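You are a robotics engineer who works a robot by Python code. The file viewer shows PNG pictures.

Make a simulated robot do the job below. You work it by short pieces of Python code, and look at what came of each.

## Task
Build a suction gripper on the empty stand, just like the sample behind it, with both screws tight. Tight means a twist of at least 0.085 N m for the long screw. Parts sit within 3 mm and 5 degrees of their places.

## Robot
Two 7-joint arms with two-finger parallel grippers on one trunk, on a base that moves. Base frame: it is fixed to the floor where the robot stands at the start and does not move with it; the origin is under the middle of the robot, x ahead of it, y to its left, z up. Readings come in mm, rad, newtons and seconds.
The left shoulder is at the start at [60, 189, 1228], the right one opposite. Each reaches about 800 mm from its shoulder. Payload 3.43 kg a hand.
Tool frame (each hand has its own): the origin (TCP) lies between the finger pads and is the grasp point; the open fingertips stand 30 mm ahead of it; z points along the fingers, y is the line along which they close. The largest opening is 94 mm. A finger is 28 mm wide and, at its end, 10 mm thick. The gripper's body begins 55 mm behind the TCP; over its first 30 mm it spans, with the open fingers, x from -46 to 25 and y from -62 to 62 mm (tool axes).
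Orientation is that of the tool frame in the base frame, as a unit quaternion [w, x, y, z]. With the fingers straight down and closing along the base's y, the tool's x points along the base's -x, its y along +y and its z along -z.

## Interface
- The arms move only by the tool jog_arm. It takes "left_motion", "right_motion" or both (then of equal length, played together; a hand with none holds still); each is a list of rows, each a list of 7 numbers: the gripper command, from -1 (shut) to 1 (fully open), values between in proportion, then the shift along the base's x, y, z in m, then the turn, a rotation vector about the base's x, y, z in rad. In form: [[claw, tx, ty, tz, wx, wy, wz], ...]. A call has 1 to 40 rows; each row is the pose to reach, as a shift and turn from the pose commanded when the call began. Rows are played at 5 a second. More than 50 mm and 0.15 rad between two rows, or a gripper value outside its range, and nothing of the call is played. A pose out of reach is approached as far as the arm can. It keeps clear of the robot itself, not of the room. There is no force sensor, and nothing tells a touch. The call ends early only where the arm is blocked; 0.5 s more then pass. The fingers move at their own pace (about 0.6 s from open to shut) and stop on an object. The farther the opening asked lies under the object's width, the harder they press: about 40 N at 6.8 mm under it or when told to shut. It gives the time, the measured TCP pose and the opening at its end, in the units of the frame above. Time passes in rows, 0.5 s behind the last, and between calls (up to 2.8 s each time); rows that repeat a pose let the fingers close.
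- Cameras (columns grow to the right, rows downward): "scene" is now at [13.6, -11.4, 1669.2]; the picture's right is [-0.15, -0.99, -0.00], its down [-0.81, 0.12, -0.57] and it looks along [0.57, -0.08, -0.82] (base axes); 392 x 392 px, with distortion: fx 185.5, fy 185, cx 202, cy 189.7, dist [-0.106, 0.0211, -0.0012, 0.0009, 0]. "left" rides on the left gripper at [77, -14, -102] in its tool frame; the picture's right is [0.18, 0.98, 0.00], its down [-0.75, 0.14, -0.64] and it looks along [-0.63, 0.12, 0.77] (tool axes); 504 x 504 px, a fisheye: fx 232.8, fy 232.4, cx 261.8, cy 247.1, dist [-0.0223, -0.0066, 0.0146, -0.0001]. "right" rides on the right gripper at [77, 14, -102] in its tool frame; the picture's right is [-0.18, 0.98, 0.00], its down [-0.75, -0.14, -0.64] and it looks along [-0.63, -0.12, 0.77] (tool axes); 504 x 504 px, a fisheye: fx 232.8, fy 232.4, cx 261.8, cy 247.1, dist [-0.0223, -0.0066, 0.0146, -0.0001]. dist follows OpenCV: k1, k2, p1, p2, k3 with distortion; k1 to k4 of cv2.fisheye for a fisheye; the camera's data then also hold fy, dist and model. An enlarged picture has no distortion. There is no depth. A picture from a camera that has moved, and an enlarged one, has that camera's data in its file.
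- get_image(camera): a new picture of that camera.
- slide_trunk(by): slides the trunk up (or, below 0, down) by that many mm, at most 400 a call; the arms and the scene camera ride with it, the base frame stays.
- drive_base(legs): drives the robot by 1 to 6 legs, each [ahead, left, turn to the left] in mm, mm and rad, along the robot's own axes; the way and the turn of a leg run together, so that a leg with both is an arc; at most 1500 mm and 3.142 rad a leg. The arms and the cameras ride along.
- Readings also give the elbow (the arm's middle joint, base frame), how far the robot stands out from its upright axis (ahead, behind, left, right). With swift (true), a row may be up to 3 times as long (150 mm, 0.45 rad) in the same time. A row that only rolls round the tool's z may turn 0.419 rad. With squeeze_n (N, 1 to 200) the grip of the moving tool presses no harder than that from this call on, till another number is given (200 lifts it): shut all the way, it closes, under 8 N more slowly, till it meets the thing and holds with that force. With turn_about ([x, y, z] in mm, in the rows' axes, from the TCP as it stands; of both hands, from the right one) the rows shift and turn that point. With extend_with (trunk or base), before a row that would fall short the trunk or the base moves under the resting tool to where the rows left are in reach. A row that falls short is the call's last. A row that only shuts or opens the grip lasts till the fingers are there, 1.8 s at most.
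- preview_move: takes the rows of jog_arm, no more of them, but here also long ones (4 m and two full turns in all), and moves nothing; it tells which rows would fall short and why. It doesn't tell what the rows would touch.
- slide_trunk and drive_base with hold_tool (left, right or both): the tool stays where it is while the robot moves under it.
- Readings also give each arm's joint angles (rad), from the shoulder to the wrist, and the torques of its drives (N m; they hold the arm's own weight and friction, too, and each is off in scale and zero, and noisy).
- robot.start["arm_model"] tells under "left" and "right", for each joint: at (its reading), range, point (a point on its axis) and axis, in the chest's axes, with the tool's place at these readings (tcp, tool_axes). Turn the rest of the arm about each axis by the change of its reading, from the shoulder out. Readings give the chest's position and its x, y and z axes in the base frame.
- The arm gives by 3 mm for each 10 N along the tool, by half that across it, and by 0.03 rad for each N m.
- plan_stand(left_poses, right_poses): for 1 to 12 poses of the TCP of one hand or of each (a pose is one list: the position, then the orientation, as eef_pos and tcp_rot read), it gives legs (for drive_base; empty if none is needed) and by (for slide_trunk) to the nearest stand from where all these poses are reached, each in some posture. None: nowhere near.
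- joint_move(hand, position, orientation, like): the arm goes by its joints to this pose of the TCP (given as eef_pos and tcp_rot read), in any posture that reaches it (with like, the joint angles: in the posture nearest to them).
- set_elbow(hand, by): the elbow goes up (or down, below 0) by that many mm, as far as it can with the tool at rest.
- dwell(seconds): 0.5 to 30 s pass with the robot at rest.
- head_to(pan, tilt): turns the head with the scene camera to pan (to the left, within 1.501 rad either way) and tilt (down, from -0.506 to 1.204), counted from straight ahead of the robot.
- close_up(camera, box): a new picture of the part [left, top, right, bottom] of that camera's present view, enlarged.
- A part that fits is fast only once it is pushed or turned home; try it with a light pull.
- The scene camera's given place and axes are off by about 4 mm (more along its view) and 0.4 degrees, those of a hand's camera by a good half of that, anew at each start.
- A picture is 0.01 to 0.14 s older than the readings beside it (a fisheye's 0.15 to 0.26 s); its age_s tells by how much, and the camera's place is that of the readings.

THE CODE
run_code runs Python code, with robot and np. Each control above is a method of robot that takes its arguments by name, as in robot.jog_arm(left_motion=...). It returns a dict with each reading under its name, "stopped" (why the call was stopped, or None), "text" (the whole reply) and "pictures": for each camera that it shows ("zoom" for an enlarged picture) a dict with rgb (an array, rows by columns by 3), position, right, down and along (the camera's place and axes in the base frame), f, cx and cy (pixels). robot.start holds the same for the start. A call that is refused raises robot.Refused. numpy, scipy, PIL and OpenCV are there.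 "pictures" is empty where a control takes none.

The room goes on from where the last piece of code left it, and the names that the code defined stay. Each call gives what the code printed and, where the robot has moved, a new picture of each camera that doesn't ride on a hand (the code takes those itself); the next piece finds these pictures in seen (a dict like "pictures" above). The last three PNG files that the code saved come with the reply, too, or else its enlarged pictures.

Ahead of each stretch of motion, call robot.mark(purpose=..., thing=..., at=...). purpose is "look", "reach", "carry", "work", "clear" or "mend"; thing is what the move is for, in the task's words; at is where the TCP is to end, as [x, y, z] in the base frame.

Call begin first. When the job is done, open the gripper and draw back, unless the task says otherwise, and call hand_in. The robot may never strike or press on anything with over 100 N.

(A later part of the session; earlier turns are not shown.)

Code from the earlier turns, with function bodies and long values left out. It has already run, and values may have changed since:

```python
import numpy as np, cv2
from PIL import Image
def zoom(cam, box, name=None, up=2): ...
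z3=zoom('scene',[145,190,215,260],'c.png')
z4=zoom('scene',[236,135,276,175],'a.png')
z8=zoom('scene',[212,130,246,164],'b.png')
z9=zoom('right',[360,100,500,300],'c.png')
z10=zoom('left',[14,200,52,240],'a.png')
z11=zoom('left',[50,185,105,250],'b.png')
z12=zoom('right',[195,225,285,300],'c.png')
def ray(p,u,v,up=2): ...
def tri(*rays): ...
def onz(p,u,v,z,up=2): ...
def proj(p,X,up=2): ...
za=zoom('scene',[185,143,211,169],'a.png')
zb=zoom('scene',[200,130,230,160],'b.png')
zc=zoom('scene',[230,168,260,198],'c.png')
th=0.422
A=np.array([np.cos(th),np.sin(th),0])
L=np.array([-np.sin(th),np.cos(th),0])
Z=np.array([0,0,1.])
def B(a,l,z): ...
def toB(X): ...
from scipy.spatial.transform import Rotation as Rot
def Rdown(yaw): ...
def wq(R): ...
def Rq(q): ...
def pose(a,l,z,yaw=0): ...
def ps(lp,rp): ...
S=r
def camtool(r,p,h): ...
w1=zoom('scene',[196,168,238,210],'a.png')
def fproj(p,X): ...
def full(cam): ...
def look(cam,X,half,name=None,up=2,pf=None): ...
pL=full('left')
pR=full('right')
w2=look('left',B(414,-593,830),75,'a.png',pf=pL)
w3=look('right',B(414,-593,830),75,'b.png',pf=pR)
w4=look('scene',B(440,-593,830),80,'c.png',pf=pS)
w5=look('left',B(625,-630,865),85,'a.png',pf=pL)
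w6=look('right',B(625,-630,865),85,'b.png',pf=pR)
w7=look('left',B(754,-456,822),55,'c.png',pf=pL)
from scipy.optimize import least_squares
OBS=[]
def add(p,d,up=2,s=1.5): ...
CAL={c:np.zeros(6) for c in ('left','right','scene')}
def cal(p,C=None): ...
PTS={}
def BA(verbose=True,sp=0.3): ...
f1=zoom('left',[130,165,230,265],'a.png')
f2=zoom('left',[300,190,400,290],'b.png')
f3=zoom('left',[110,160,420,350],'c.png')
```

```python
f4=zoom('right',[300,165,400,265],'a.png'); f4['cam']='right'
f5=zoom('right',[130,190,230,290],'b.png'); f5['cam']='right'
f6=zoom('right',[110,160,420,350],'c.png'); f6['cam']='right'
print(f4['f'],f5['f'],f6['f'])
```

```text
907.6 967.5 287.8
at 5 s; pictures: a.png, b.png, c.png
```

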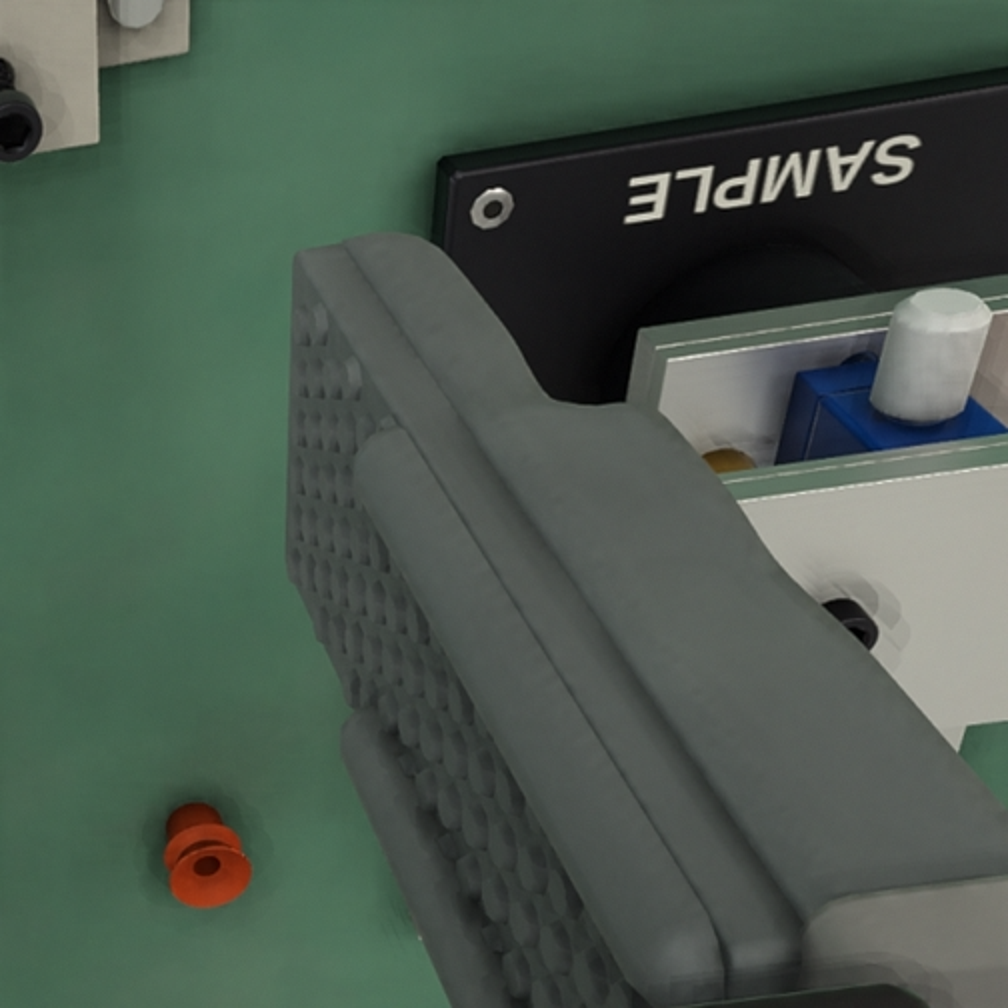

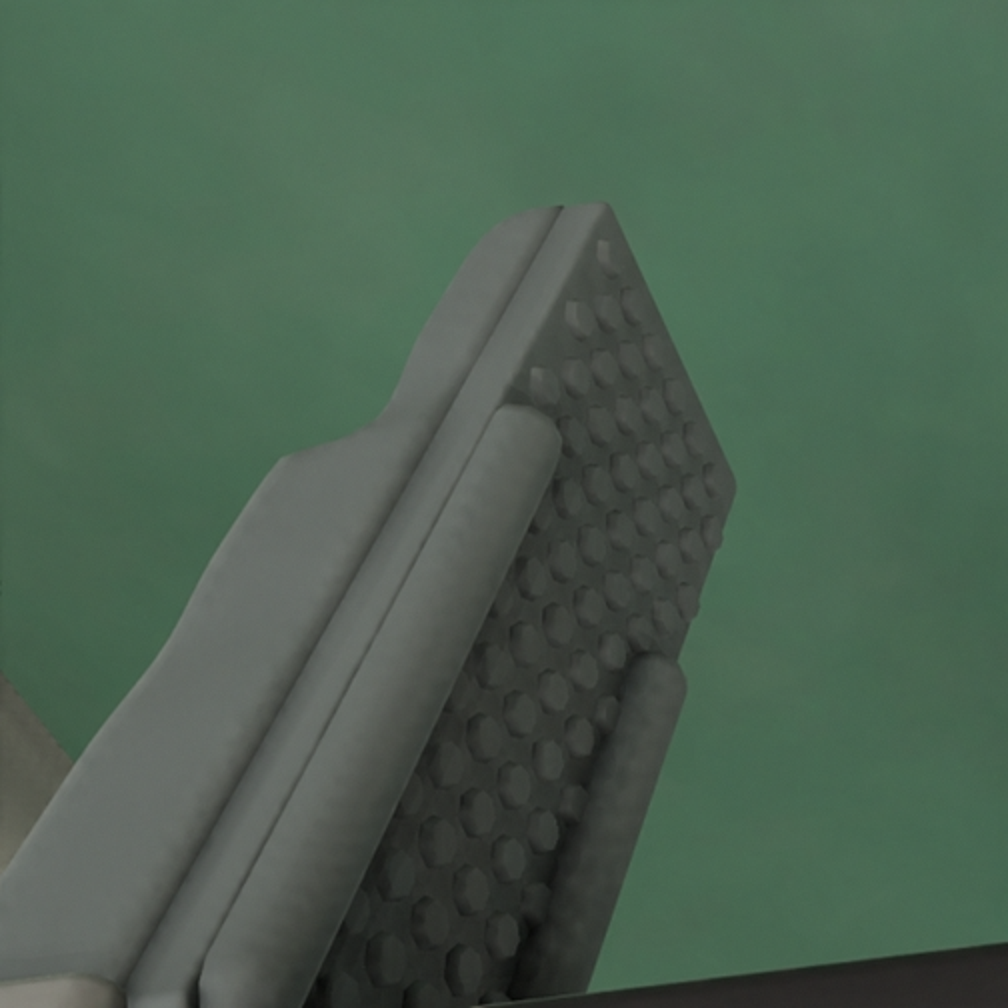

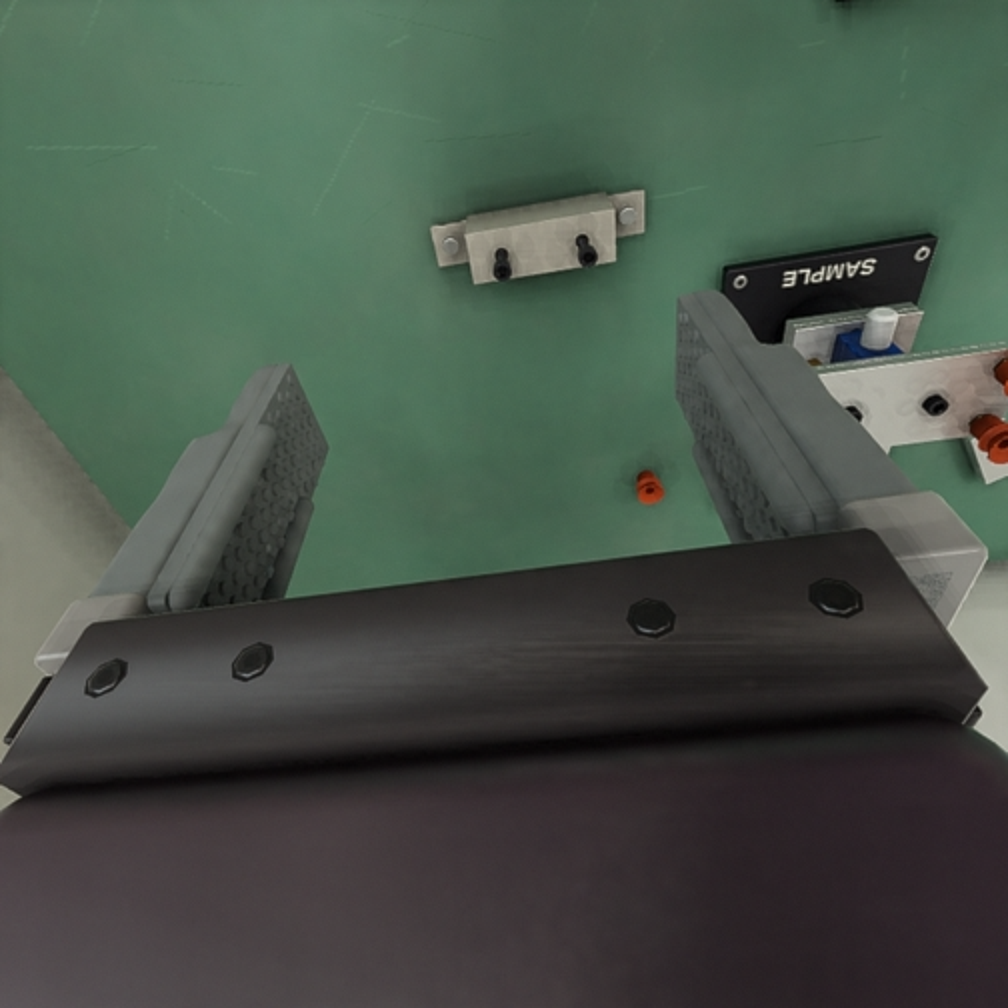

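```python
def nominal(h):
    s=1 if h=='left' else -1
    y=np.radians(10.5);pt=np.radians(39.95)
    right=np.array([s*np.sin(y),np.cos(y),0]); hor=np.array([-np.cos(y),s*np.sin(y),0])
    along=hor*np.sin(pt)+Z*np.cos(pt); down=hor*np.cos(pt)-Z*np.sin(pt)
    return np.array([77.2,-14.0*s,-102.3]),np.array([right,down,along]).T
print(np.round(nominal('left')[1].T,4).tolist())
def intool(p):
    q=dict(p); t,M=nominal(p['cam']); q['position']=t; q['right'],q['down'],q['along']=M.T; return q
def toolpose(p):
    t,M=nominal(p['cam']); Mc=np.array([p['right'],p['down'],p['along']]).T
    R=Rot.from_matrix(Mc@M.T); return p['position']-R.apply(t),R
GOBS=[]
def gadd(p,lst,up=2,s=3):
    q=intool(p)
    for n,sg,(u,v) in lst: GOBS.append((q,n,sg,(u+0.5)/up-0.5,(v+0.5)/up-0.5,s/up))
gadd(f1,[('near',-1,(702,241)),('far',-1,(707,562)),('seam',-1,(654,231))])
gadd(f2,[('near',1,(364,208)),('far',1,(238,482)),('seam',1,(406,211))])
gadd(f4,[('near',1,(294,253)),('far',1,(287,573)),('seam',1,(343,242))])
gadd(f5,[('near',-1,(607,202)),('far',-1,(738,487)),('seam',-1,(563,206))])
gadd(f3,[('b2',-1,(185,586)),('b1',-1,(361,605)),('b1',1,(742,647)),('b2',1,(884,663))],s=1.5)
gadd(f6,[('b2',-1,(105,678)),('b1',-1,(252,662)),('b1',1,(652,618)),('b2',1,(835,598))],s=1.5)
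for n in ['near','far','seam','b1','b2']:
  for c in ['left','right']:
    rs=[]
    for q,m,sg,u,v,s in GOBS:
        if m==n and q['cam']==c:
            o,d=ray(q,u,v,1); f=np.array([1,sg,1]); rs.append((o*f,d*f))
    print(n,c,tri(*rs))
for q,m,sg,u,v,s in GOBS:
    if m in('near','far'):
        print(q['cam'],m,sg,onz(q,u,v,30,1),onz(cal(q),u,v,30,1))
```

```text
[[0.1822, 0.9833, 0.0], [-0.7538, 0.1397, -0.6421], [-0.6314, 0.117, 0.7666]]
near left (array([27.6, 38.4,  3.2]), [0.02, 0.02])
near right (array([18. , 46.1, 22.3]), [0.01, 0.01])
far left (array([ 6.4, 37.9,  1.9]), [0.18, 0.18])
far right (array([-8.8, 46.1, 22.3]), [0.34, 0.34])
seam left (array([27.7, 41.2,  3.4]), [0.06, 0.06])
seam right (array([18. , 49.6, 22.9]), [0.03, 0.03])
b1 left (array([ 35.8,  17.4, -71.8]), [0.03, 0.03])
b1 right (array([ 27.5,  21.2, -67.7]), [0.03, 0.03])
b2 left (array([ 36.1,  31.7, -72. ]), [0.06, 0.06])
b2 right (array([ 27.9,  38.2, -68. ]), [0.03, 0.03])
left near -1 [ 15.  -44.6  30. ] [ 14.5 -48.4  30. ]
left far -1 [-13.  -44.4  30. ] [-13.7 -48.3  30. ]
left near 1 [15.  51.7 30. ] [14.1 48.4 30. ]
left far 1 [-12.5  51.8  30. ] [-13.4  48.5  30. ]
right near 1 [14.4 48.1 30. ] [13.4 50.2 30. ]
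right far 1 [-14.5  48.2  30. ] [-15.2  50.4  30. ]
right near -1 [ 14.3 -49.8  30. ] [ 13.2 -46.7  30. ]
right far -1 [-13.7 -49.7  30. ] [-14.5 -46.6  30. ]
at 5 s; pictures: none, as the robot has not moved
```

```python
GP={'w':14,'g':48.5,'zt':30,'seam':np.array([14,52,30.]),'b1':np.array([26,22,-66.]),'b2':np.array([26,40,-66.])}
gx=np.array([14,48.5,30,14,52,30,26,22,-66,26,40,-66.])
def BA(verbose=True,sp=0.3):
    global gx
    names=sorted({o[1] for o in OBS}); cnt={n:sum(o[1]==n for o in OBS) for n in names}
    names=[n for n in names if cnt[n]>1]
    obs=[o for o in OBS if o[1] in names]
    X0=[tri(*[ray(cal(o[0]),o[2],o[3],1) for o in obs if o[1]==n])[0] for n in names]
    key=lambda p:(p['cam'],)+tuple(np.round(p['position'],1))
    poses=sorted({key(o[0]) for o in obs})
    cams=['left','right','scene']; N=3*len(names)
    def unpack(x):
        return {c:x[6*i:6*i+6] for i,c in enumerate(cams)}, x[18:18+N].reshape(-1,3), x[18+N:-12].reshape(-1,3), x[-12:]
    def res(x):
        C,X,D,g=unpack(x); out=[]; cache={}
        for p,n,u,v,s in obs:
            if id(p) not in cache:
                q=cal(p,C); q['position']=q['position']+D[poses.index(key(p))]; cache[id(p)]=q
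            out+=list((fproj(cache[id(p)],X[names.index(n)])[0]-[u,v])/s)
        G={'near':g[:3],'far':g[:3]*[-1,1,1],'seam':g[3:6],'b1':g[6:9],'b2':g[9:12]}
        for p,n,sg,u,v,s in GOBS:
            if id(p) not in cache: cache[id(p)]=cal(p,C)
            out+=list((fproj(cache[id(p)],G[n]*[1,sg,1])[0]-[u,v])/s)
        out+=[(g[2]-30)/0.5,(g[0]-13.8)/0.3]
        for c in cams:
            k=2 if c=='scene' else 1
            out+=list(C[c][:3]/(1.6*k))+list(C[c][3:]/(0.003*k))
        return np.array(out+list(D.ravel()/sp))
    x0=np.concatenate([CAL[c] for c in cams]+X0+[np.zeros(3*len(poses)),gx])
    sol=least_squares(res,x0,x_scale='jac',loss='soft_l1',f_scale=2)
    C,X,D,gx=unpack(sol.x); CAL.update({c:C[c].copy() for c in cams}); PTS.update(dict(zip(names,X)))
    cov=np.linalg.inv(sol.jac.T@sol.jac); sd=np.sqrt(np.diag(cov))
    rr=sol.fun[:2*len(obs)].reshape(-1,2); rg=sol.fun[2*len(obs):2*len(obs)+2*len(GOBS)]
    print('rms',np.sqrt((rr**2).mean()),np.sqrt((rg**2).mean()),'grip',gx)
    for i,c in enumerate(cams): print(c,np.round(C[c][:3],2).tolist(),np.round(C[c][3:]*1000,2).tolist(),'sd',np.round(sd[6*i:6*i+3],2).tolist(),np.round(sd[6*i+3:6*i+6]*1000,2).tolist())
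    if verbose:
        for n,x in zip(names,X):
            if verbose is True or n in verbose: print(n,toB(x))
    for o,r_ in zip(obs,rr):
        if np.abs(r_).max()>2.5: print('outlier',o[0]['cam'],o[1],r_)
    print('pose dev',[(k[0][0],np.round(d,2).tolist()) for k,d in zip(poses,D)])
BA()
for h,p in (('left',pL),('right',pR)):
    P,R=toolpose(p); print(h,P,S[h+'_eef_pos'],np.round(wq(R),4).tolist())
print(toolpose(z10)[0],toolpose(z12)[0])
```

```text
rms 0.36964142348251483 0.5335090664033205 grip [ 14.   48.7  30.1  14.   52.4  30.8  24.3  22.1 -65.2  24.5  40.1 -65.4]
left [-3.6, 1.28, -1.29] [5.52, -1.63, 2.86] sd [0.17, 0.38, 1.01] [1.48, 0.73, 0.89]
right [0.54, 0.05, 1.08] [1.31, 2.85, -1.48] sd [0.18, 0.38, 0.99] [1.52, 1.06, 0.89]
scene [-2.43, 0.84, -1.41] [1.43, 7.11, 2.09] sd [1.74, 1.68, 1.53] [1.76, 1.76, 1.21]
FL [ 449.  -536.   832.5]
FR [ 448.6 -640.2  832.6]
NL [ 365.  -535.7  832.8]
NR [ 364.6 -639.8  832.5]
a1 [ 749.5 -413.8  833.9]
a2 [ 700.6 -441.5  835.1]
a3 [ 734.5 -500.   834.7]
a4 [ 782.7 -472.3  834.4]
cbL [ 731.8 -438.8  834. ]
cbR [ 752.6 -475.1  834.2]
hF [ 759.5 -446.9  834.1]
hN [ 725.  -466.9  834.2]
lhL [ 756.4 -595.   830.1]
lhR [ 758.  -637.2  829.5]
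lp_FL [ 782.7 -553.6  829.2]
lp_FR [ 785.5 -677.5  829.6]
lp_NL [ 728.7 -554.7  830.3]
sNL [ 585.  -576.3  832.5]
sNR [ 584.8 -680.4  832.4]
sa_NL [ 599.9 -594.2  874. ]
sa_NR [ 599.5 -662.3  874.1]
sp_FL [ 655.2 -566.8  917.8]
sp_NL [ 600.8 -566.2  919.7]
sp_NR [ 600.  -689.8  920.8]
pose dev [('l', [-0.22, 0.15, -0.31]), ('l', [0.17, -0.42, 0.19]), ('r', [0.11, 0.3, 0.07]), ('r', [0.1, 0.01, 0.01]), ('s', [0.08, -0.29, 0.19]), ('s', [-0.27, 0.19, -0.16])]
left [ 666.9 -211.6 1123.9] [667.7, -213.9, 1123.8] [-0.0008, -0.2175, 0.9761, 0.0003]
right [ 796.2 -544.7 1074.4] [797.0, -545.1, 1073.3] [-0.0009, -0.2162, 0.9763, 0.0006]
[ 340.4   87.6 1124.7] [ 315.9 -267.6 1073.8]
at 5 s; pictures: none, as the robot has not moved
```

```python
ZT=822.2
def T(*args): 
    x,e=tri(*[ray(cal(p),u,v) for p,u,v in args]); return toB(x),e
def O(p,u,v,z): return toB(onz(cal(p),u,v,z))
print('spacer1 top',T((z9,554,688),(z3,411,371)))
print('cupA top',T((z9,497,593),(z3,539,526)))
print('cupD top',T((z11,413,320),(z12,469,348),(w2,881,103)))
print('spacer2 top',T((z9,547,917),(f2,841,536)))
print('pinN',T((z11,400,674),(z12,443,788),(w2,585,473),(w3,378,482),(zc,552,317)))
print('pinF',T((z11,545,799),(w2,592,712),(w3,316,667),(zc,428,196),(w4,348,399)))
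print('sample screwR top',T((w1,475,364),(w5,407,710),(z8,507,311)))
print('sample screwL top',T((w1,306,363),(w6,657,713),(z8,383,369)))
print('sample cup NR top',T((w1,604,390),(w5,166,640),(z8,646,252)))
print('sample cup FR top',T((w1,596,271),(w5,214,809),(z8,565,181)))
print('screw heads',T((z4,429,300),(f6,589,257)),T((z4,528,251),(f6,502,271)))

from scipy.spatial.transform import Slerp
ST={'r':S}; GRIP={'left':1.0,'right':1.0}
def gv(mm): return float(np.clip(mm/47.0-1,-1,1))
def cur(h):
    return toolpose(full(h))
def yawof(R):
    x=R.apply([-1,0,0]); return np.arctan2(x[1],x[0])-th
def show(h):
    P,R=cur(h); zt=R.apply([0,0,1]); r=ST['r']
    print(h,'TCP(bench)',np.round(toB(P),2).tolist(),'yaw %.2f'%np.degrees(yawof(R)),'tilt mrad',np.round(toB(zt)[:2]*1000,1).tolist(),'gap',r[h+'_finger_gap'],'read',toB(r[h+'_eef_pos']),'q',r[h+'_joint angles'],'tau',r[h+'_joint torques'])
def mkrows(h,wps,v=42,w=0.135,acc=16,blend=25,start=None,vend=None):
    """wps: list of (bench pos, R or yaw(deg) or None, grip value or None[, speed])"""
    P0,R0=start or cur(h)
    Ps=[P0];Rs=[R0];Gs=[GRIP[h]];Vs=[]
    for wp in wps:
        Ps.append(B(*wp[0])); R=wp[1]
        Rs.append(Rs[-1] if R is None else (R if isinstance(R,Rot) else Rdown(th+np.radians(R))))
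        Gs.append(Gs[-1] if wp[2] is None else wp[2]); Vs.append(wp[3] if len(wp)>3 else v)
    K=v/w
    ln=[max(np.linalg.norm(Ps[i+1]-Ps[i]),K*(Rs[i+1]*Rs[i].inv()).magnitude(),1e-3) for i in range(len(wps))]
    cs=np.concatenate([[0],np.cumsum(ln)]); Ps=np.array(Ps)
    sl=Slerp(cs,Rot.concatenate(Rs))
    lin=lambda s:np.array([np.interp(s,cs,Ps[:,k]) for k in range(3)])
    def pos(s):
        for i in range(1,len(cs)-1):
            b=min(blend,ln[i-1]/2,ln[i]/2)
            if abs(s-cs[i])<b:
                t=(s-cs[i]+b)/(2*b); return (1-t)**2*lin(cs[i]-b)+2*t*(1-t)*Ps[i]+t*t*lin(cs[i]+b)
        return lin(s)
    sg=np.linspace(0,cs[-1],801); ds=sg[1]
    vm=np.array([Vs[min(np.searchsorted(cs,s,side='right')-1,len(Vs)-1)] for s in sg],float); vm[0]=vm[-1]=0
    for i in range(1,801): vm[i]=min(vm[i],np.sqrt(vm[i-1]**2+2*acc*ds))
    for i in range(799,-1,-1): vm[i]=min(vm[i],np.sqrt(vm[i+1]**2+2*acc*ds))
    tt=np.concatenate([[0],np.cumsum(2*ds/(vm[1:]+vm[:-1]))]); n=max(1,int(np.ceil(tt[-1])))
    rows=[]
    for k in range(1,n+1):
        s=min(np.interp(tt[-1]*k/n,tt,sg),cs[-1])
        rows.append([float(np.interp(s,cs,Gs))]+[float(x) for x in (pos(s)-P0)/1000]+[float(x) for x in (sl(s)*R0.inv()).as_rotvec()])
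    return rows
def play(left=None,right=None,preview=False,quiet=False,**kw):
    n=max(len(left or []),len(right or [])); a={}
    for h,rows in (('left',left),('right',right)):
        if rows: a[h+'_motion']=rows+[rows[-1]]*(n-len(rows))
    if preview:
        r=robot.preview_move(**a); print(n,'rows;',r['text']); return r
    r=robot.jog_arm(**a,**kw); ST['r']=r
    for h,rows in (('left',left),('right',right)):
        if rows: GRIP[h]=rows[-1][0]
    if not quiet or r['stopped']:
        print(n,'rows, t',r['t'],'stopped',r['stopped'])
        for h,rows in (('left',left),('right',right)):
            if rows: show(h)
    return r
def topview(p,c,z,half,name=None,N=900,grid=10):
    q=cal(p); s=2*half/N
    jj,ii=np.meshgrid(np.arange(N),np.arange(N))
    a=c[0]+half-(ii+0.5)*s; l=c[1]+half-(jj+0.5)*s
    X=a[...,None]*A+l[...,None]*L+z*Z
    uv=fproj(q,X.reshape(-1,3)).reshape(N,N,2).astype(np.float32)
    im=cv2.remap(p['rgb'],uv[...,0],uv[...,1],cv2.INTER_CUBIC)
    if name: Image.fromarray(im).save(name)
    return im
rows=mkrows('left',[((742,-457,905),30,1.0)])
play(left=rows,preview=True)
rows=mkrows('left',[((742,-457,905),30,1.0),((742,-457,854),30,1.0),((742,-457,900),30,1.0),((560,-470,930),10,1.0),((407,-588,930),0,1.0),((407,-588,894),0,1.0)])
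play(left=rows,preview=True)
```

```text
spacer1 top (array([ 369.3, -133.6,  861.5]), [0.28, 0.28])
cupA top (array([ 288.4, -148.5,  835.5]), [0.48, 0.48])
cupD top (array([ 318.5, -528.8,  843.9]), [0.46, 0.54, 0.38])
spacer2 top (array([ 671.6, -152.1,  865.3]), [1.25, 1.25])
pinN (array([ 386.7, -587.7,  866.8]), [0.72, 0.37, 0.68, 0.48, 0.44])
pinF (array([ 426.8, -587.7,  866.8]), [0.97, 0.67, 0.51, 0.71, 0.33])
sample screwR top (array([ 628. , -649.7,  924.8]), [0.25, 0.6, 0.38])
sample screwL top (array([ 627.4, -607.3,  925.7]), [0.19, 0.17, 0.11])
sample cup NR top (array([ 610.2, -678.3,  944.1]), [0.36, 0.33, 0.48])
sample cup FR top (array([ 644.2, -678.5,  944. ]), [0.24, 0.34, 0.39])
screw heads (array([ 536.3, -776. ,  881. ]), [0.22, 0.22]) (array([ 536.4, -820.6,  880.2]), [0.34, 0.34])
11 rows; every row is in reach
23 rows; left hand would fall short: row 20, 21, 22, 23 (row 20: the arm would meet the robot's body; short by 24.0 mm and 0.017 rad; another posture of the arm reaches the last pose; with extend_with the robot looks for a place from which the rows are in reach)
at 5 s; pictures: scene
```

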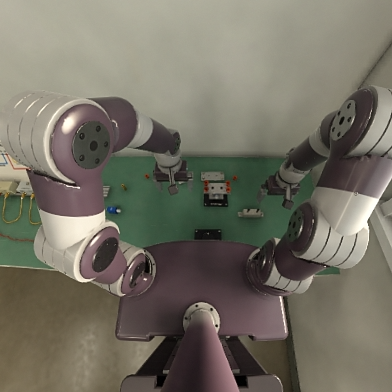

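```python
import re
CP={h:cur(h) for h in ('left','right')}
def prow(h,a,l,z,yaw):
    P0,R0=CP[h]
    return [1.0]+[float(x) for x in (B(a,l,z)-P0)/1000]+[0,0,float(np.radians(yaw)-yawof(R0))]
def scan(h,l,z,yaw,aa):
    rows=[prow(h,aa[0],l,z,yaw/2),prow(h,aa[0],l,z,yaw)]+[prow(h,a,l,z,yaw) for a in aa]
    t=robot.preview_move(**{h+'_motion':rows})['text']
    m=re.search(r'row (\d+)[,\s]',t)
    if 'every row' in t: return 'all'
    k=int(m.group(1))-3
    return (aa[k] if k>=0 else 'start', t.split('(row')[1][:60])
aa=list(range(500,330,-10))
for z in (750,800,850,900,960):
    print(z,[ (yaw,scan('left',-560,z,yaw,aa)) for yaw in (0,90,-90)])
```

```text
750 [(0, (360, " 17: the arm would meet the robot's body; short by 5.0 mm an")), (90, (360, " 17: the arm would meet the robot's body; short by 4.0 mm an")), (-90, (360, " 17: the arm would meet the robot's body; short by 4.0 mm an"))]
800 [(0, (370, " 16: the arm would meet the robot's body; short by 5.0 mm an")), (90, (370, " 16: the arm would meet the robot's body; short by 11.0 mm a")), (-90, (370, " 16: the arm would meet the robot's body; short by 5.0 mm an"))]
850 [(0, (370, " 16: the arm would meet the robot's body; short by 12.0 mm a")), (90, (370, " 16: the arm would meet the robot's body; short by 12.0 mm a")), (-90, (370, " 16: the arm would meet the robot's body; short by 13.0 mm a"))]
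900 [(0, (370, " 16: the arm would meet the robot's body; short by 12.0 mm a")), (90, (370, " 16: the arm would meet the robot's body; short by 12.0 mm a")), (-90, (370, " 16: the arm would meet the robot's body; short by 13.0 mm a"))]
960 [(0, (440, " 9: the arm would meet the robot's body; short by 11.0 mm an")), (90, (390, " 14: the arm would meet the robot's body; short by 5.0 mm an")), (-90, (390, " 14: the arm would meet the robot's body; short by 5.0 mm an"))]
at 5 s; pictures: scene
```

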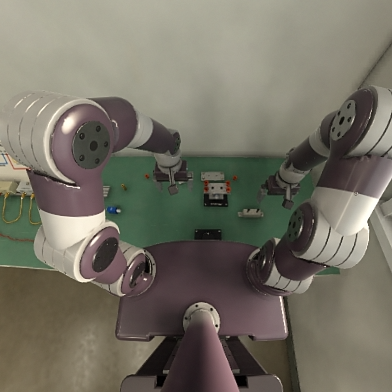

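```python
def mark(purpose,thing,a,l,z): robot.mark(purpose=purpose,thing=thing,at=[float(x) for x in B(a,l,z)])
mark('reach','adapter plate',742,-457,854)
rows=mkrows('left',[((735,-458,930),28,1.0),((742,-457,885),30,1.0)])
r=play(left=rows)
v1=look('left',B(742,-457,834),55,'a.png')
```

```text
11 rows, t 8.1 stopped None
left TCP(bench) [741.17, -457.65, 886.26] yaw 30.14 tilt mrad [1.1, 3.7] gap 94.0 read [ 741.7 -459.3  885.4] q [-0.188, 1.189, 0.204, 1.075, -0.005, 0.67, 0.7] tau [0.02, -16.77, -9.65, -2.93, 0.02, 0.04, -0.04]
at 8 s; pictures: scene, a.png
```

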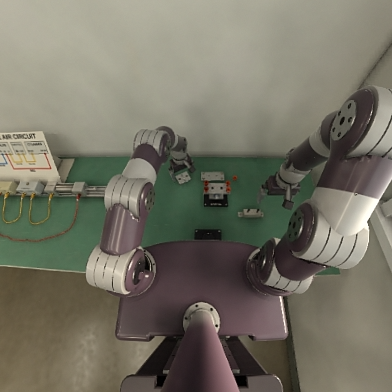

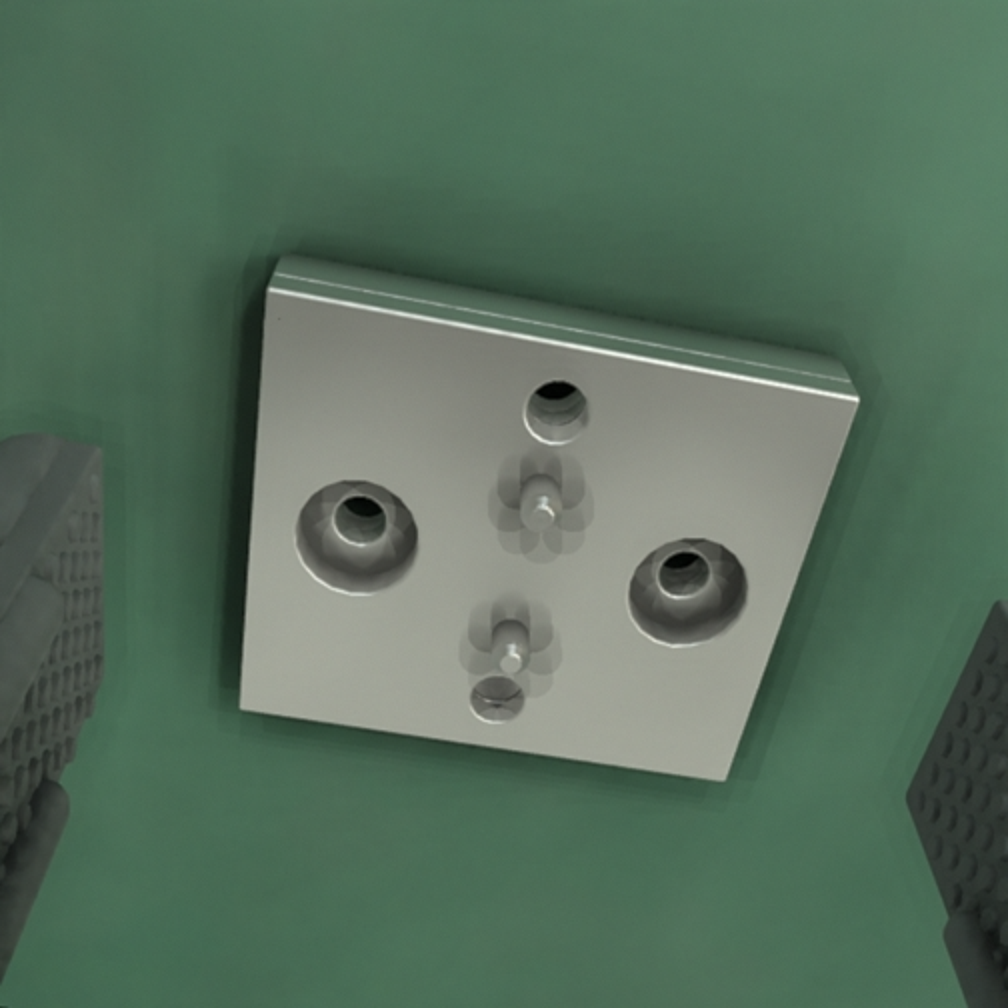

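```python
add(v1,dict(a2=(859,400),a3=(267,290),a1=(725,781),a4=(240,709),hN=(556,412),hF=(497,700),cbR=(357,537),cbL=(688,592)),s=2)
BA(verbose=['a1','a2','a3','a4','hN','hF','cbL','cbR','FL','FR','NL','NR'])
pL=full('left')
Image.fromarray(pL['rgb']).resize((1008,1008)).save('a.png')
v2=look('left',B(628,-628,885),70,'b.png',pf=pL)
v3=look('left',B(757,-616,830),70,'c.png',pf=pL)
```

```text
rms 0.3891170146625674 0.5339276522437764 grip [ 14.   48.5  30.   14.   52.2  30.6  24.5  22.  -65.   24.7  39.9 -65.2]
left [-3.51, 0.88, -0.9] [3.06, -1.89, 2.56] sd [0.17, 0.36, 0.87] [1.25, 0.7, 0.9]
right [0.46, -0.3, 1.48] [-0.94, 3.19, -0.75] sd [0.18, 0.36, 0.86] [1.28, 1.02, 0.85]
scene [-0.71, 0.91, -0.91] [2.45, 5.46, 2.59] sd [1.62, 1.66, 1.41] [1.71, 1.64, 1.15]
FL [ 449.9 -536.3  832.7]
FR [ 449.6 -640.5  832.8]
NL [ 366.  -536.1  832.6]
NR [ 365.6 -640.1  832.5]
a1 [ 750.  -414.1  835. ]
a2 [ 702.  -441.8  835. ]
a3 [ 736.3 -500.6  834.3]
a4 [ 783.9 -472.7  834.9]
cbL [ 732.4 -439.1  834.9]
cbR [ 753.7 -475.5  834.5]
hF [ 760.5 -447.2  834.7]
hN [ 725.9 -467.3  834.8]
pose dev [('l', [-0.21, 0.22, -0.44]), ('l', [0.41, -0.86, 0.55]), ('l', [-0.57, 0.02, -0.2]), ('r', [0.15, 0.49, 0.05]), ('r', [0.26, -0.03, 0.08]), ('s', [0.08, -0.19, 0.16]), ('s', [-0.2, 0.1, -0.14])]
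Traceback (most recent call last):
  File "code22", line 6, in <module>
    v2=look('left',B(628,-628,885),70,'b.png',pf=pL)
  File "code12", line 22, in look
    p=zoom(cam,[float(round(b)) for b in box],name,up); p['cam']=cam
  File "code2", line 3, in zoom
    r=robot.close_up(camera=cam, box=box)
Refused: -33.0 is not a number from 0 to 504
at 8 s; pictures: a.png
```

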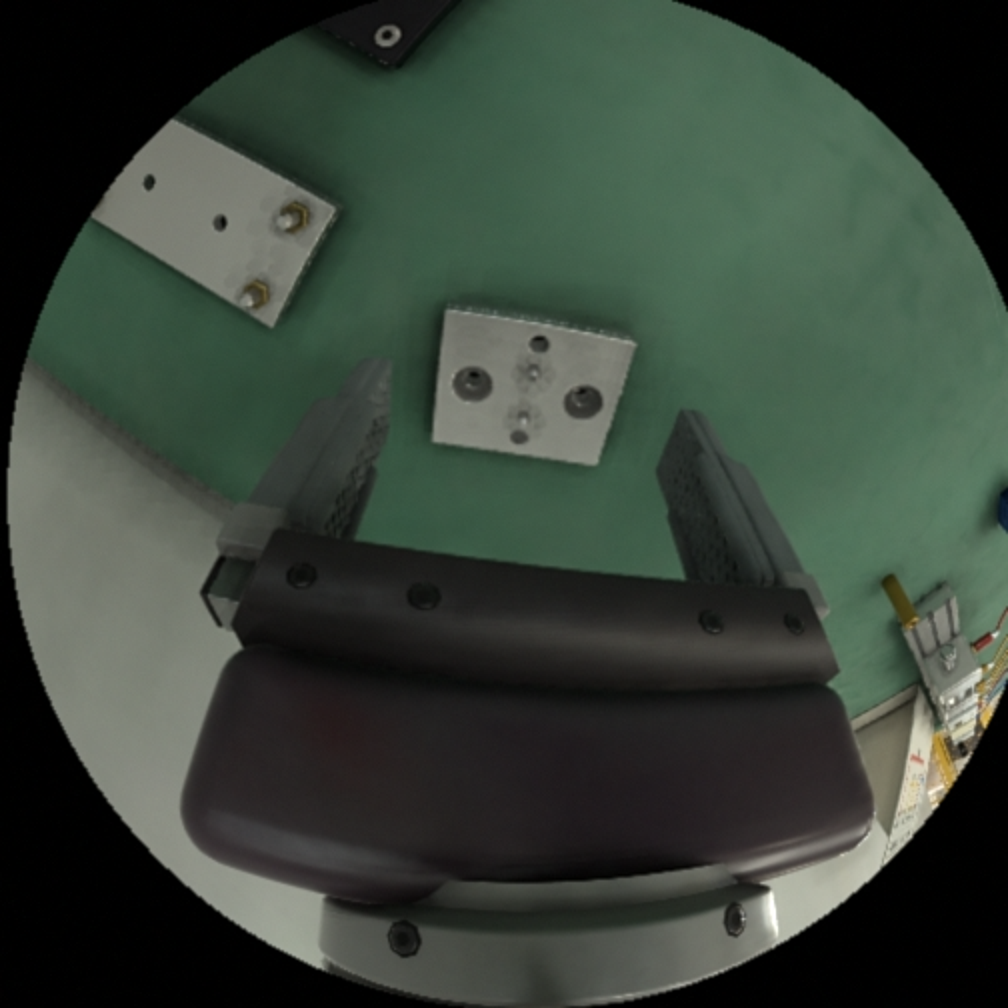

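```python
DEV={}
def pkey(p): return (p['cam'],)+tuple(np.round(p['position'],1))
def cal(p,C=None,dev=None):
    e=(C or CAL)[p['cam']]
    d=dev if dev is not None else DEV.get(pkey(p),np.zeros(6))
    M=np.array([p['right'],p['down'],p['along']]).T
    U,_,Vt=np.linalg.svd(M); M=Rot.from_rotvec(d[3:]).as_matrix()@U@Vt
    M2=M@Rot.from_rotvec(e[3:]).as_matrix()
    q=dict(p); q['position']=p['position']+d[:3]+M@e[:3]; q['right'],q['down'],q['along']=M2.T
    return q
def toolpose(p,raw=False):
    t,M=nominal(p['cam']); Mc=np.array([p['right'],p['down'],p['along']]).T
    d=np.zeros(6) if raw else DEV.get(pkey(p),np.zeros(6))
    R=Rot.from_rotvec(d[3:])*Rot.from_matrix(Mc@M.T); return p['position']+d[:3]-R.apply(t),R
SP=np.array([.7,.7,.7,.001,.001,.001])
def BA(verbose=True):
    global gx
    names=sorted({o[1] for o in OBS}); cnt={n:len({pkey(o[0]) for o in OBS if o[1]==n}) for n in names}
    names=[n for n in names if cnt[n]>1]
    obs=[o for o in OBS if o[1] in names]
    X0=[tri(*[ray(cal(o[0]),o[2],o[3],1) for o in obs if o[1]==n])[0] for n in names]
    poses=sorted({pkey(o[0]) for o in obs})
    cams=['left','right','scene']; N=3*len(names)
    grp={}
    for p,n,u,v,s in obs:
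        g=grp.setdefault(id(p),[p,poses.index(pkey(p)),[],[],[],[]]); g[2].append(names.index(n)); g[3].append([u,v]); g[4].append([s]); g[5].append(n)
    def unpack(x):
        return {c:x[6*i:6*i+6] for i,c in enumerate(cams)}, x[18:18+N].reshape(-1,3), x[18+N:-12].reshape(-1,6), x[-12:]
    def res(x):
        C,X,D,g=unpack(x); out=[]; cache={}
        for p,ip,ii,uv,s,_ in grp.values():
            out+=list(((fproj(cal(p,C,D[ip]),X[ii])-uv)/s).ravel())
        G={'near':g[:3],'far':g[:3]*[-1,1,1],'seam':g[3:6],'b1':g[6:9],'b2':g[9:12]}
        for p,n,sg,u,v,s in GOBS:
            if id(p) not in cache: cache[id(p)]=cal(p,C,np.zeros(6))
            out+=list((fproj(cache[id(p)],G[n]*[1,sg,1])[0]-[u,v])/s)
        out+=[(g[2]-30)/0.5,(g[0]-13.8)/0.3]
        for c in cams:
            k=2 if c=='scene' else 1
            out+=list(C[c][:3]/(1.6*k))+list(C[c][3:]/(0.003*k))
        return np.array(out+list((D/SP).ravel()))
    x0=np.concatenate([CAL[c] for c in cams]+X0+[DEV.get(k,np.zeros(6)) for k in poses]+[gx])
    sol=least_squares(res,x0,x_scale='jac',loss='soft_l1',f_scale=2,max_nfev=15)
    C,X,D,gx=unpack(sol.x); CAL.update({c:C[c].copy() for c in cams}); PTS.update(dict(zip(names,X))); DEV.update(dict(zip(poses,D)))
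    cov=np.linalg.inv(sol.jac.T@sol.jac); sd=np.sqrt(np.diag(cov))
    rr=sol.fun[:2*len(obs)].reshape(-1,2); rg=sol.fun[2*len(obs):2*len(obs)+2*len(GOBS)]
    print('rms %.2f %.2f'%(np.sqrt((rr**2).mean()),np.sqrt((rg**2).mean())),'grip',gx)
    for i,c in enumerate(cams): print(c,np.round(C[c][:3],2).tolist(),np.round(C[c][3:]*1000,2).tolist(),'sd',np.round(sd[6*i:6*i+3],2).tolist(),np.round(sd[6*i+3:6*i+6]*1000,2).tolist())
    if verbose:
        for n,x in zip(names,X):
            if verbose is True or n in verbose: print(n,np.round(toB(x),2).tolist())
    lab=[(g[0]['cam'],n) for g in grp.values() for n in g[5]]
    for o,r_ in zip(lab,rr):
        if np.abs(r_).max()>2.5: print('outlier',o,r_)
    print('pose dev',[(k[0][0],np.round(d*[1,1,1,1e3,1e3,1e3],1).tolist()) for k,d in zip(poses,D)])
def look(cam,X,half,name=None,up=2,pf=None):
    pf=pf or full(cam)
    X=np.array(X,float); d=np.linalg.norm(X-pf['position'])
    c=fproj(cal(pf),X)[0]; h=max(half/d*pf['f'],8)
    n=pf['rgb'].shape[0]
    box=np.clip([c[0]-h,c[1]-h,c[0]+h,c[1]+h],0,n)
    p=zoom(cam,[float(round(b)) for b in box],name,up); p['cam']=cam
    return p
v3=look('left',B(757,-585,830),45,'c.png',pf=pL)
BA(verbose=['a1','a2','a3','a4','hN','hF','cbL','cbR','FL','FR','NL','NR'])
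show('left')
```

```text
rms 0.33 0.44 grip [ 14.   48.5  30.   14.   52.2  30.5  24.6  22.  -65.1  24.8  39.9 -65.3]
left [-3.46, 0.73, -1.09] [1.54, -2.26, 2.05] sd [0.23, 0.38, 1.0] [1.6, 1.23, 1.09]
right [0.52, -0.29, 1.34] [-0.75, 2.48, -0.85] sd [0.21, 0.38, 0.99] [1.6, 1.28, 1.11]
scene [0.58, -0.35, -0.29] [1.45, 4.25, 3.08] sd [2.09, 2.05, 1.67] [2.17, 2.21, 1.65]
FL [450.15, -536.47, 832.83]
FR [449.75, -640.59, 832.96]
NL [366.27, -536.24, 832.81]
NR [365.79, -640.19, 832.67]
a1 [749.86, -414.46, 835.51]
a2 [701.98, -442.16, 835.39]
a3 [736.13, -500.76, 834.94]
a4 [783.87, -472.97, 835.32]
cbL [732.33, -439.48, 835.38]
cbR [753.49, -475.81, 835.15]
hF [760.29, -447.54, 835.34]
hN [725.86, -467.6, 835.16]
pose dev [('l', [-0.4, 0.3, -0.4, 0.7, 0.6, -0.2]), ('l', [0.2, -0.9, 0.3, -0.7, -0.2, -0.1]), ('l', [-0.5, -0.1, -0.3, -0.1, 0.2, -0.0]), ('r', [0.4, 0.6, 0.2, 0.3, -0.3, 0.5]), ('r', [0.4, 0.1, 0.2, 0.2, -0.3, -0.1]), ('s', [0.1, -0.1, 0.2, -0.0, -0.4, -0.5]), ('s', [-0.1, 0.1, -0.2, -0.2, 0.3, 0.3])]
left TCP(bench) [740.69, -457.5, 885.92] yaw 30.14 tilt mrad [0.9, 3.7] gap 94.0 read [ 741.7 -459.3  885.4] q [-0.188, 1.189, 0.204, 1.075, -0.005, 0.67, 0.7] tau [0.02, -16.77, -9.65, -2.93, 0.02, 0.04, -0.04]
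at 8 s; pictures: c.png
```

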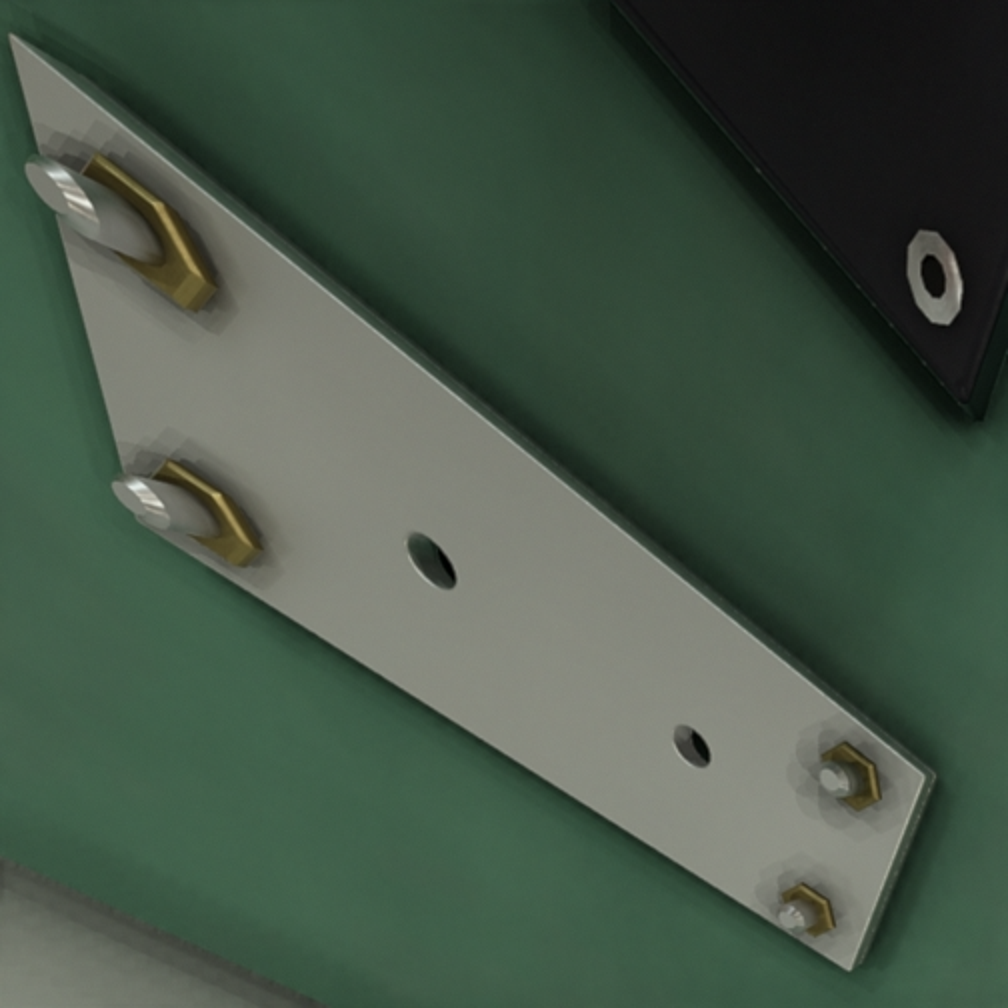

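```python
add(v3,dict(sFL=(935,277),lp_NL=(924,775),lp_FL=(851,970),lp_NR=(11,35),lhL=(692,746),lhR=(431,560)),s=2.5)
BA(verbose=['a1','a2','a3','a4','lp_NL','lp_FL','lp_NR','lp_FR','lhL','lhR'])
c=toB(np.mean([PTS[k] for k in ('a1','a2','a3','a4')],0)); print(c)
for z in (822,823,824): print(z,O(v1,281,256,z))
rows=mkrows('left',[((c[0],c[1],c[2]-12+2.5+30),30.2,gv(82))],v=14,acc=8)
rows+=[[-1.0]+rows[-1][1:]]
r=play(left=rows,squeeze_n=30)
v4=look('left',B(742,-457,834),55,'a.png')
```

```text
rms 0.32 0.44 grip [ 14.   48.5  30.   14.   52.2  30.5  24.7  22.  -65.1  24.9  39.9 -65.3]
left [-3.44, 0.68, -1.1] [1.21, -2.37, 1.99] sd [0.22, 0.38, 1.0] [1.53, 1.22, 1.08]
right [0.51, -0.33, 1.33] [-1.04, 2.59, -0.8] sd [0.21, 0.38, 0.98] [1.55, 1.27, 1.11]
scene [0.31, -0.32, -0.1] [1.6, 4.58, 3.14] sd [2.02, 1.95, 1.64] [2.03, 2.12, 1.6]
a1 [749.81, -414.58, 835.72]
a2 [702.0, -442.24, 835.55]
a3 [736.01, -500.78, 835.29]
a4 [783.67, -473.04, 835.67]
lhL [756.49, -595.14, 831.7]
lhR [757.54, -637.1, 831.61]
lp_FL [782.5, -553.76, 831.15]
lp_FR [785.34, -677.35, 831.39]
lp_NL [728.86, -555.03, 831.97]
lp_NR [731.9, -678.32, 831.3]
pose dev [('l', [-0.3, 0.2, -0.4, 0.7, 0.6, -0.2]), ('l', [0.1, -0.9, 0.4, -0.7, -0.2, -0.1]), ('l', [-0.5, -0.0, -0.4, 0.0, 0.2, 0.0]), ('r', [0.4, 0.5, 0.2, 0.2, -0.4, 0.5]), ('r', [0.3, 0.1, 0.3, 0.2, -0.3, -0.1]), ('s', [0.1, -0.1, 0.2, 0.0, -0.4, -0.5]), ('s', [-0.1, 0.0, -0.2, -0.2, 0.3, 0.4])]
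[ 742.9 -457.7  835.6]
822 [ 736.4 -500.7  822. ]
823 [ 736.1 -500.8  823. ]
824 [ 735.8 -500.8  824. ]
5 rows, t 10.3 stopped None
left TCP(bench) [741.86, -457.38, 856.8] yaw 30.03 tilt mrad [-2.4, -1.1] gap 67.8 read [ 742.9 -458.5  855.1] q [-0.187, 1.279, 0.195, 1.005, 0.002, 0.663, 0.695] tau [-0.22, -17.14, -9.86, -3.35, 0.03, -0.01, -0.03]
at 10 s; pictures: scene, a.png
```

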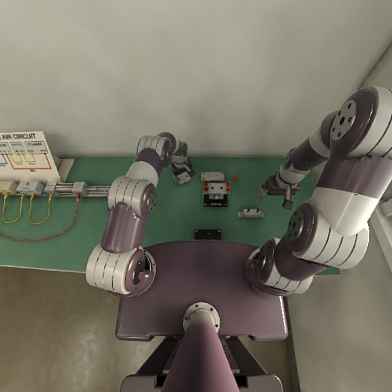

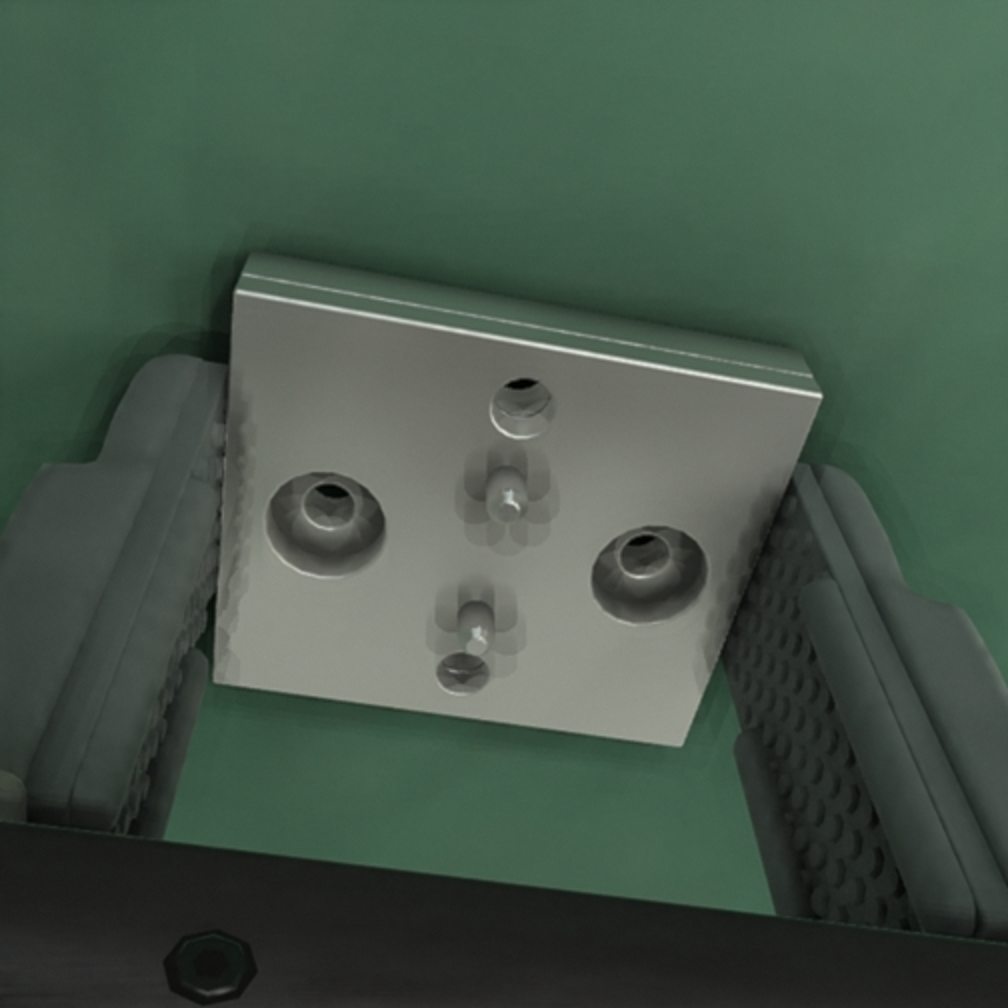

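```python
RD0=Rdown(0)
def hand(p):
    """calibrated camera in the 'hand frame': tool frame turned so x=ahead, y=left, z=up, origin TCP"""
    q=cal(intool(p),dev=np.zeros(6)); f=np.array([-1,1,-1.])
    for k in ('position','right','down','along'): q[k]=q[k]*f
    return q
def bench(p):
    q=cal(p)
    for k in ('position','right','down','along'): q[k]=toB(q[k])
    return q
def pnp(q,model,obs,x0,tilt=0.05,zprior=None,up=2,s=1.5):
    ks=list(obs); M=np.array([model[k] for k in ks],float); uv=(np.array([obs[k] for k in ks])+0.5)/up-0.5
    def res(x):
        X=Rot.from_rotvec([x[3],x[4],0]).apply(Rot.from_rotvec([0,0,x[5]]).apply(M))+x[:3]
        o=list(((fproj(q,X)-uv)*up/s).ravel())+[x[3]/tilt,x[4]/tilt]
        if zprior: o.append((x[2]-zprior[0])/zprior[1])
        return o
    sol=least_squares(res,np.array(list(x0[:3])+[0,0,np.radians(x0[3]) if len(x0)>3 else 0],float))
    x=sol.x; sd=np.sqrt(np.diag(np.linalg.inv(sol.jac.T@sol.jac)))
    print('pos',np.round(x[:3],2).tolist(),'rx,ry,yaw deg',np.round(np.degrees(x[3:]),2).tolist(),'sd',np.round(sd[:3],2).tolist(),np.round(np.degrees(sd[3:]),2).tolist(),'rms px %.1f'%(s*np.sqrt(np.mean(sol.fun[:2*len(ks)]**2))))
    return x
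MA=dict(a1=(28,34,0),a2=(-28,34,0),a3=(-28,-34,0),a4=(28,-34,0),hN=(-20,0,0),hF=(20,0,0),cbL=(0,21,0),cbR=(0,-21,0))
o4=dict(a2=(822,397),a3=(235,291),a1=(682,747),a4=(214,683),hN=(522,408),hF=(463,673),cbR=(326,524),cbL=(650,574))
x=pnp(hand(v4),MA,o4,(0,0,-20))
x=pnp(hand(v1),MA,dict(a2=(859,400),a3=(267,290),a1=(725,781),a4=(240,709),hN=(556,412),hF=(497,700),cbR=(357,537),cbL=(688,592)),(0,0,-50))
mark('carry','adapter plate',408,-588,895)
r=robot.slide_trunk(by=60); ST['r']=r; print(r['text'])
rows=mkrows('left',[((640,-465,935),22,None),((520,-500,940),8,None),((450,-588,930),0,None)],blend=50)
play(left=rows,preview=True)
```

```text
pos [1.71, -0.16, -22.88] rx,ry,yaw deg [0.24, -0.16, 0.12] sd [0.18, 0.08, 0.3] [0.39, 0.36, 0.17] rms px 1.2
pos [2.14, -1.32, -51.2] rx,ry,yaw deg [0.15, 0.55, 0.09] sd [0.18, 0.08, 0.36] [0.43, 0.4, 0.16] rms px 1.1
t: 11.6
left_eef_pos: [865.8, -114.5, 915.6]
left_tcp_rot: [0.0, -0.456, 0.89, -0.001]
left_finger_gap: 60.2
left_joint angles: [-0.187, 1.279, 0.175, 1.026, 0.003, 0.658, 0.693]
left_joint torques: [0.04, -17.56, -9.36, -2.59, -0.02, -0.01, 0.01]
left_elbow: [676.2, -162.6, 1313.8]
right_eef_pos: [797.4, -545.2, 1133.0]
right_tcp_rot: [-0.002, -0.216, 0.976, 0.001]
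right_finger_gap: 94.1
right_joint angles: [0.298, 0.162, 0.272, 2.288, 0.0, 0.419, -0.298]
right_joint torques: [-0.63, -7.64, -5.84, -2.38, 0.11, -0.03, 0.06]
right_elbow: [654.9, -563.5, 1572.4]
trunk travel left (down, up): [-860.0, 130.0]
robot x, y, heading: [394.4, -435.8, 0.437]
stands out: [609.0, 263.0, 265.0, 329.0]
chest position: [399.9, -436.0, 1285.9]
chest axes: [[0.9061, 0.4231, -0.0022], [-0.4231, 0.9061, 0.0006], [0.0023, 0.0004, 1.0]]
head pan, tilt: [-0.002, 1.051]
11 rows; every row is in reach
at 13 s; pictures: scene
```

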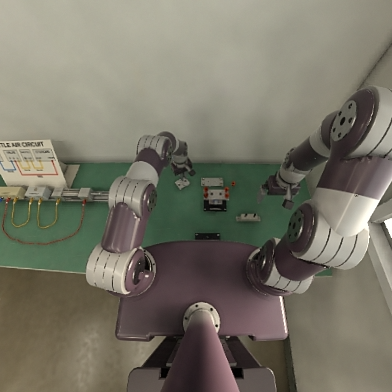

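```python
pL=full('left')
Image.fromarray(pL['rgb']).resize((1008,1008)).save('a.png')
v5=look('left',B(742,-457,834),65,'b.png',pf=pL)
v6=look('scene',B(742,-457,860),90,'c.png')
```

```text
at 13 s; pictures: a.png, b.png, c.png
```

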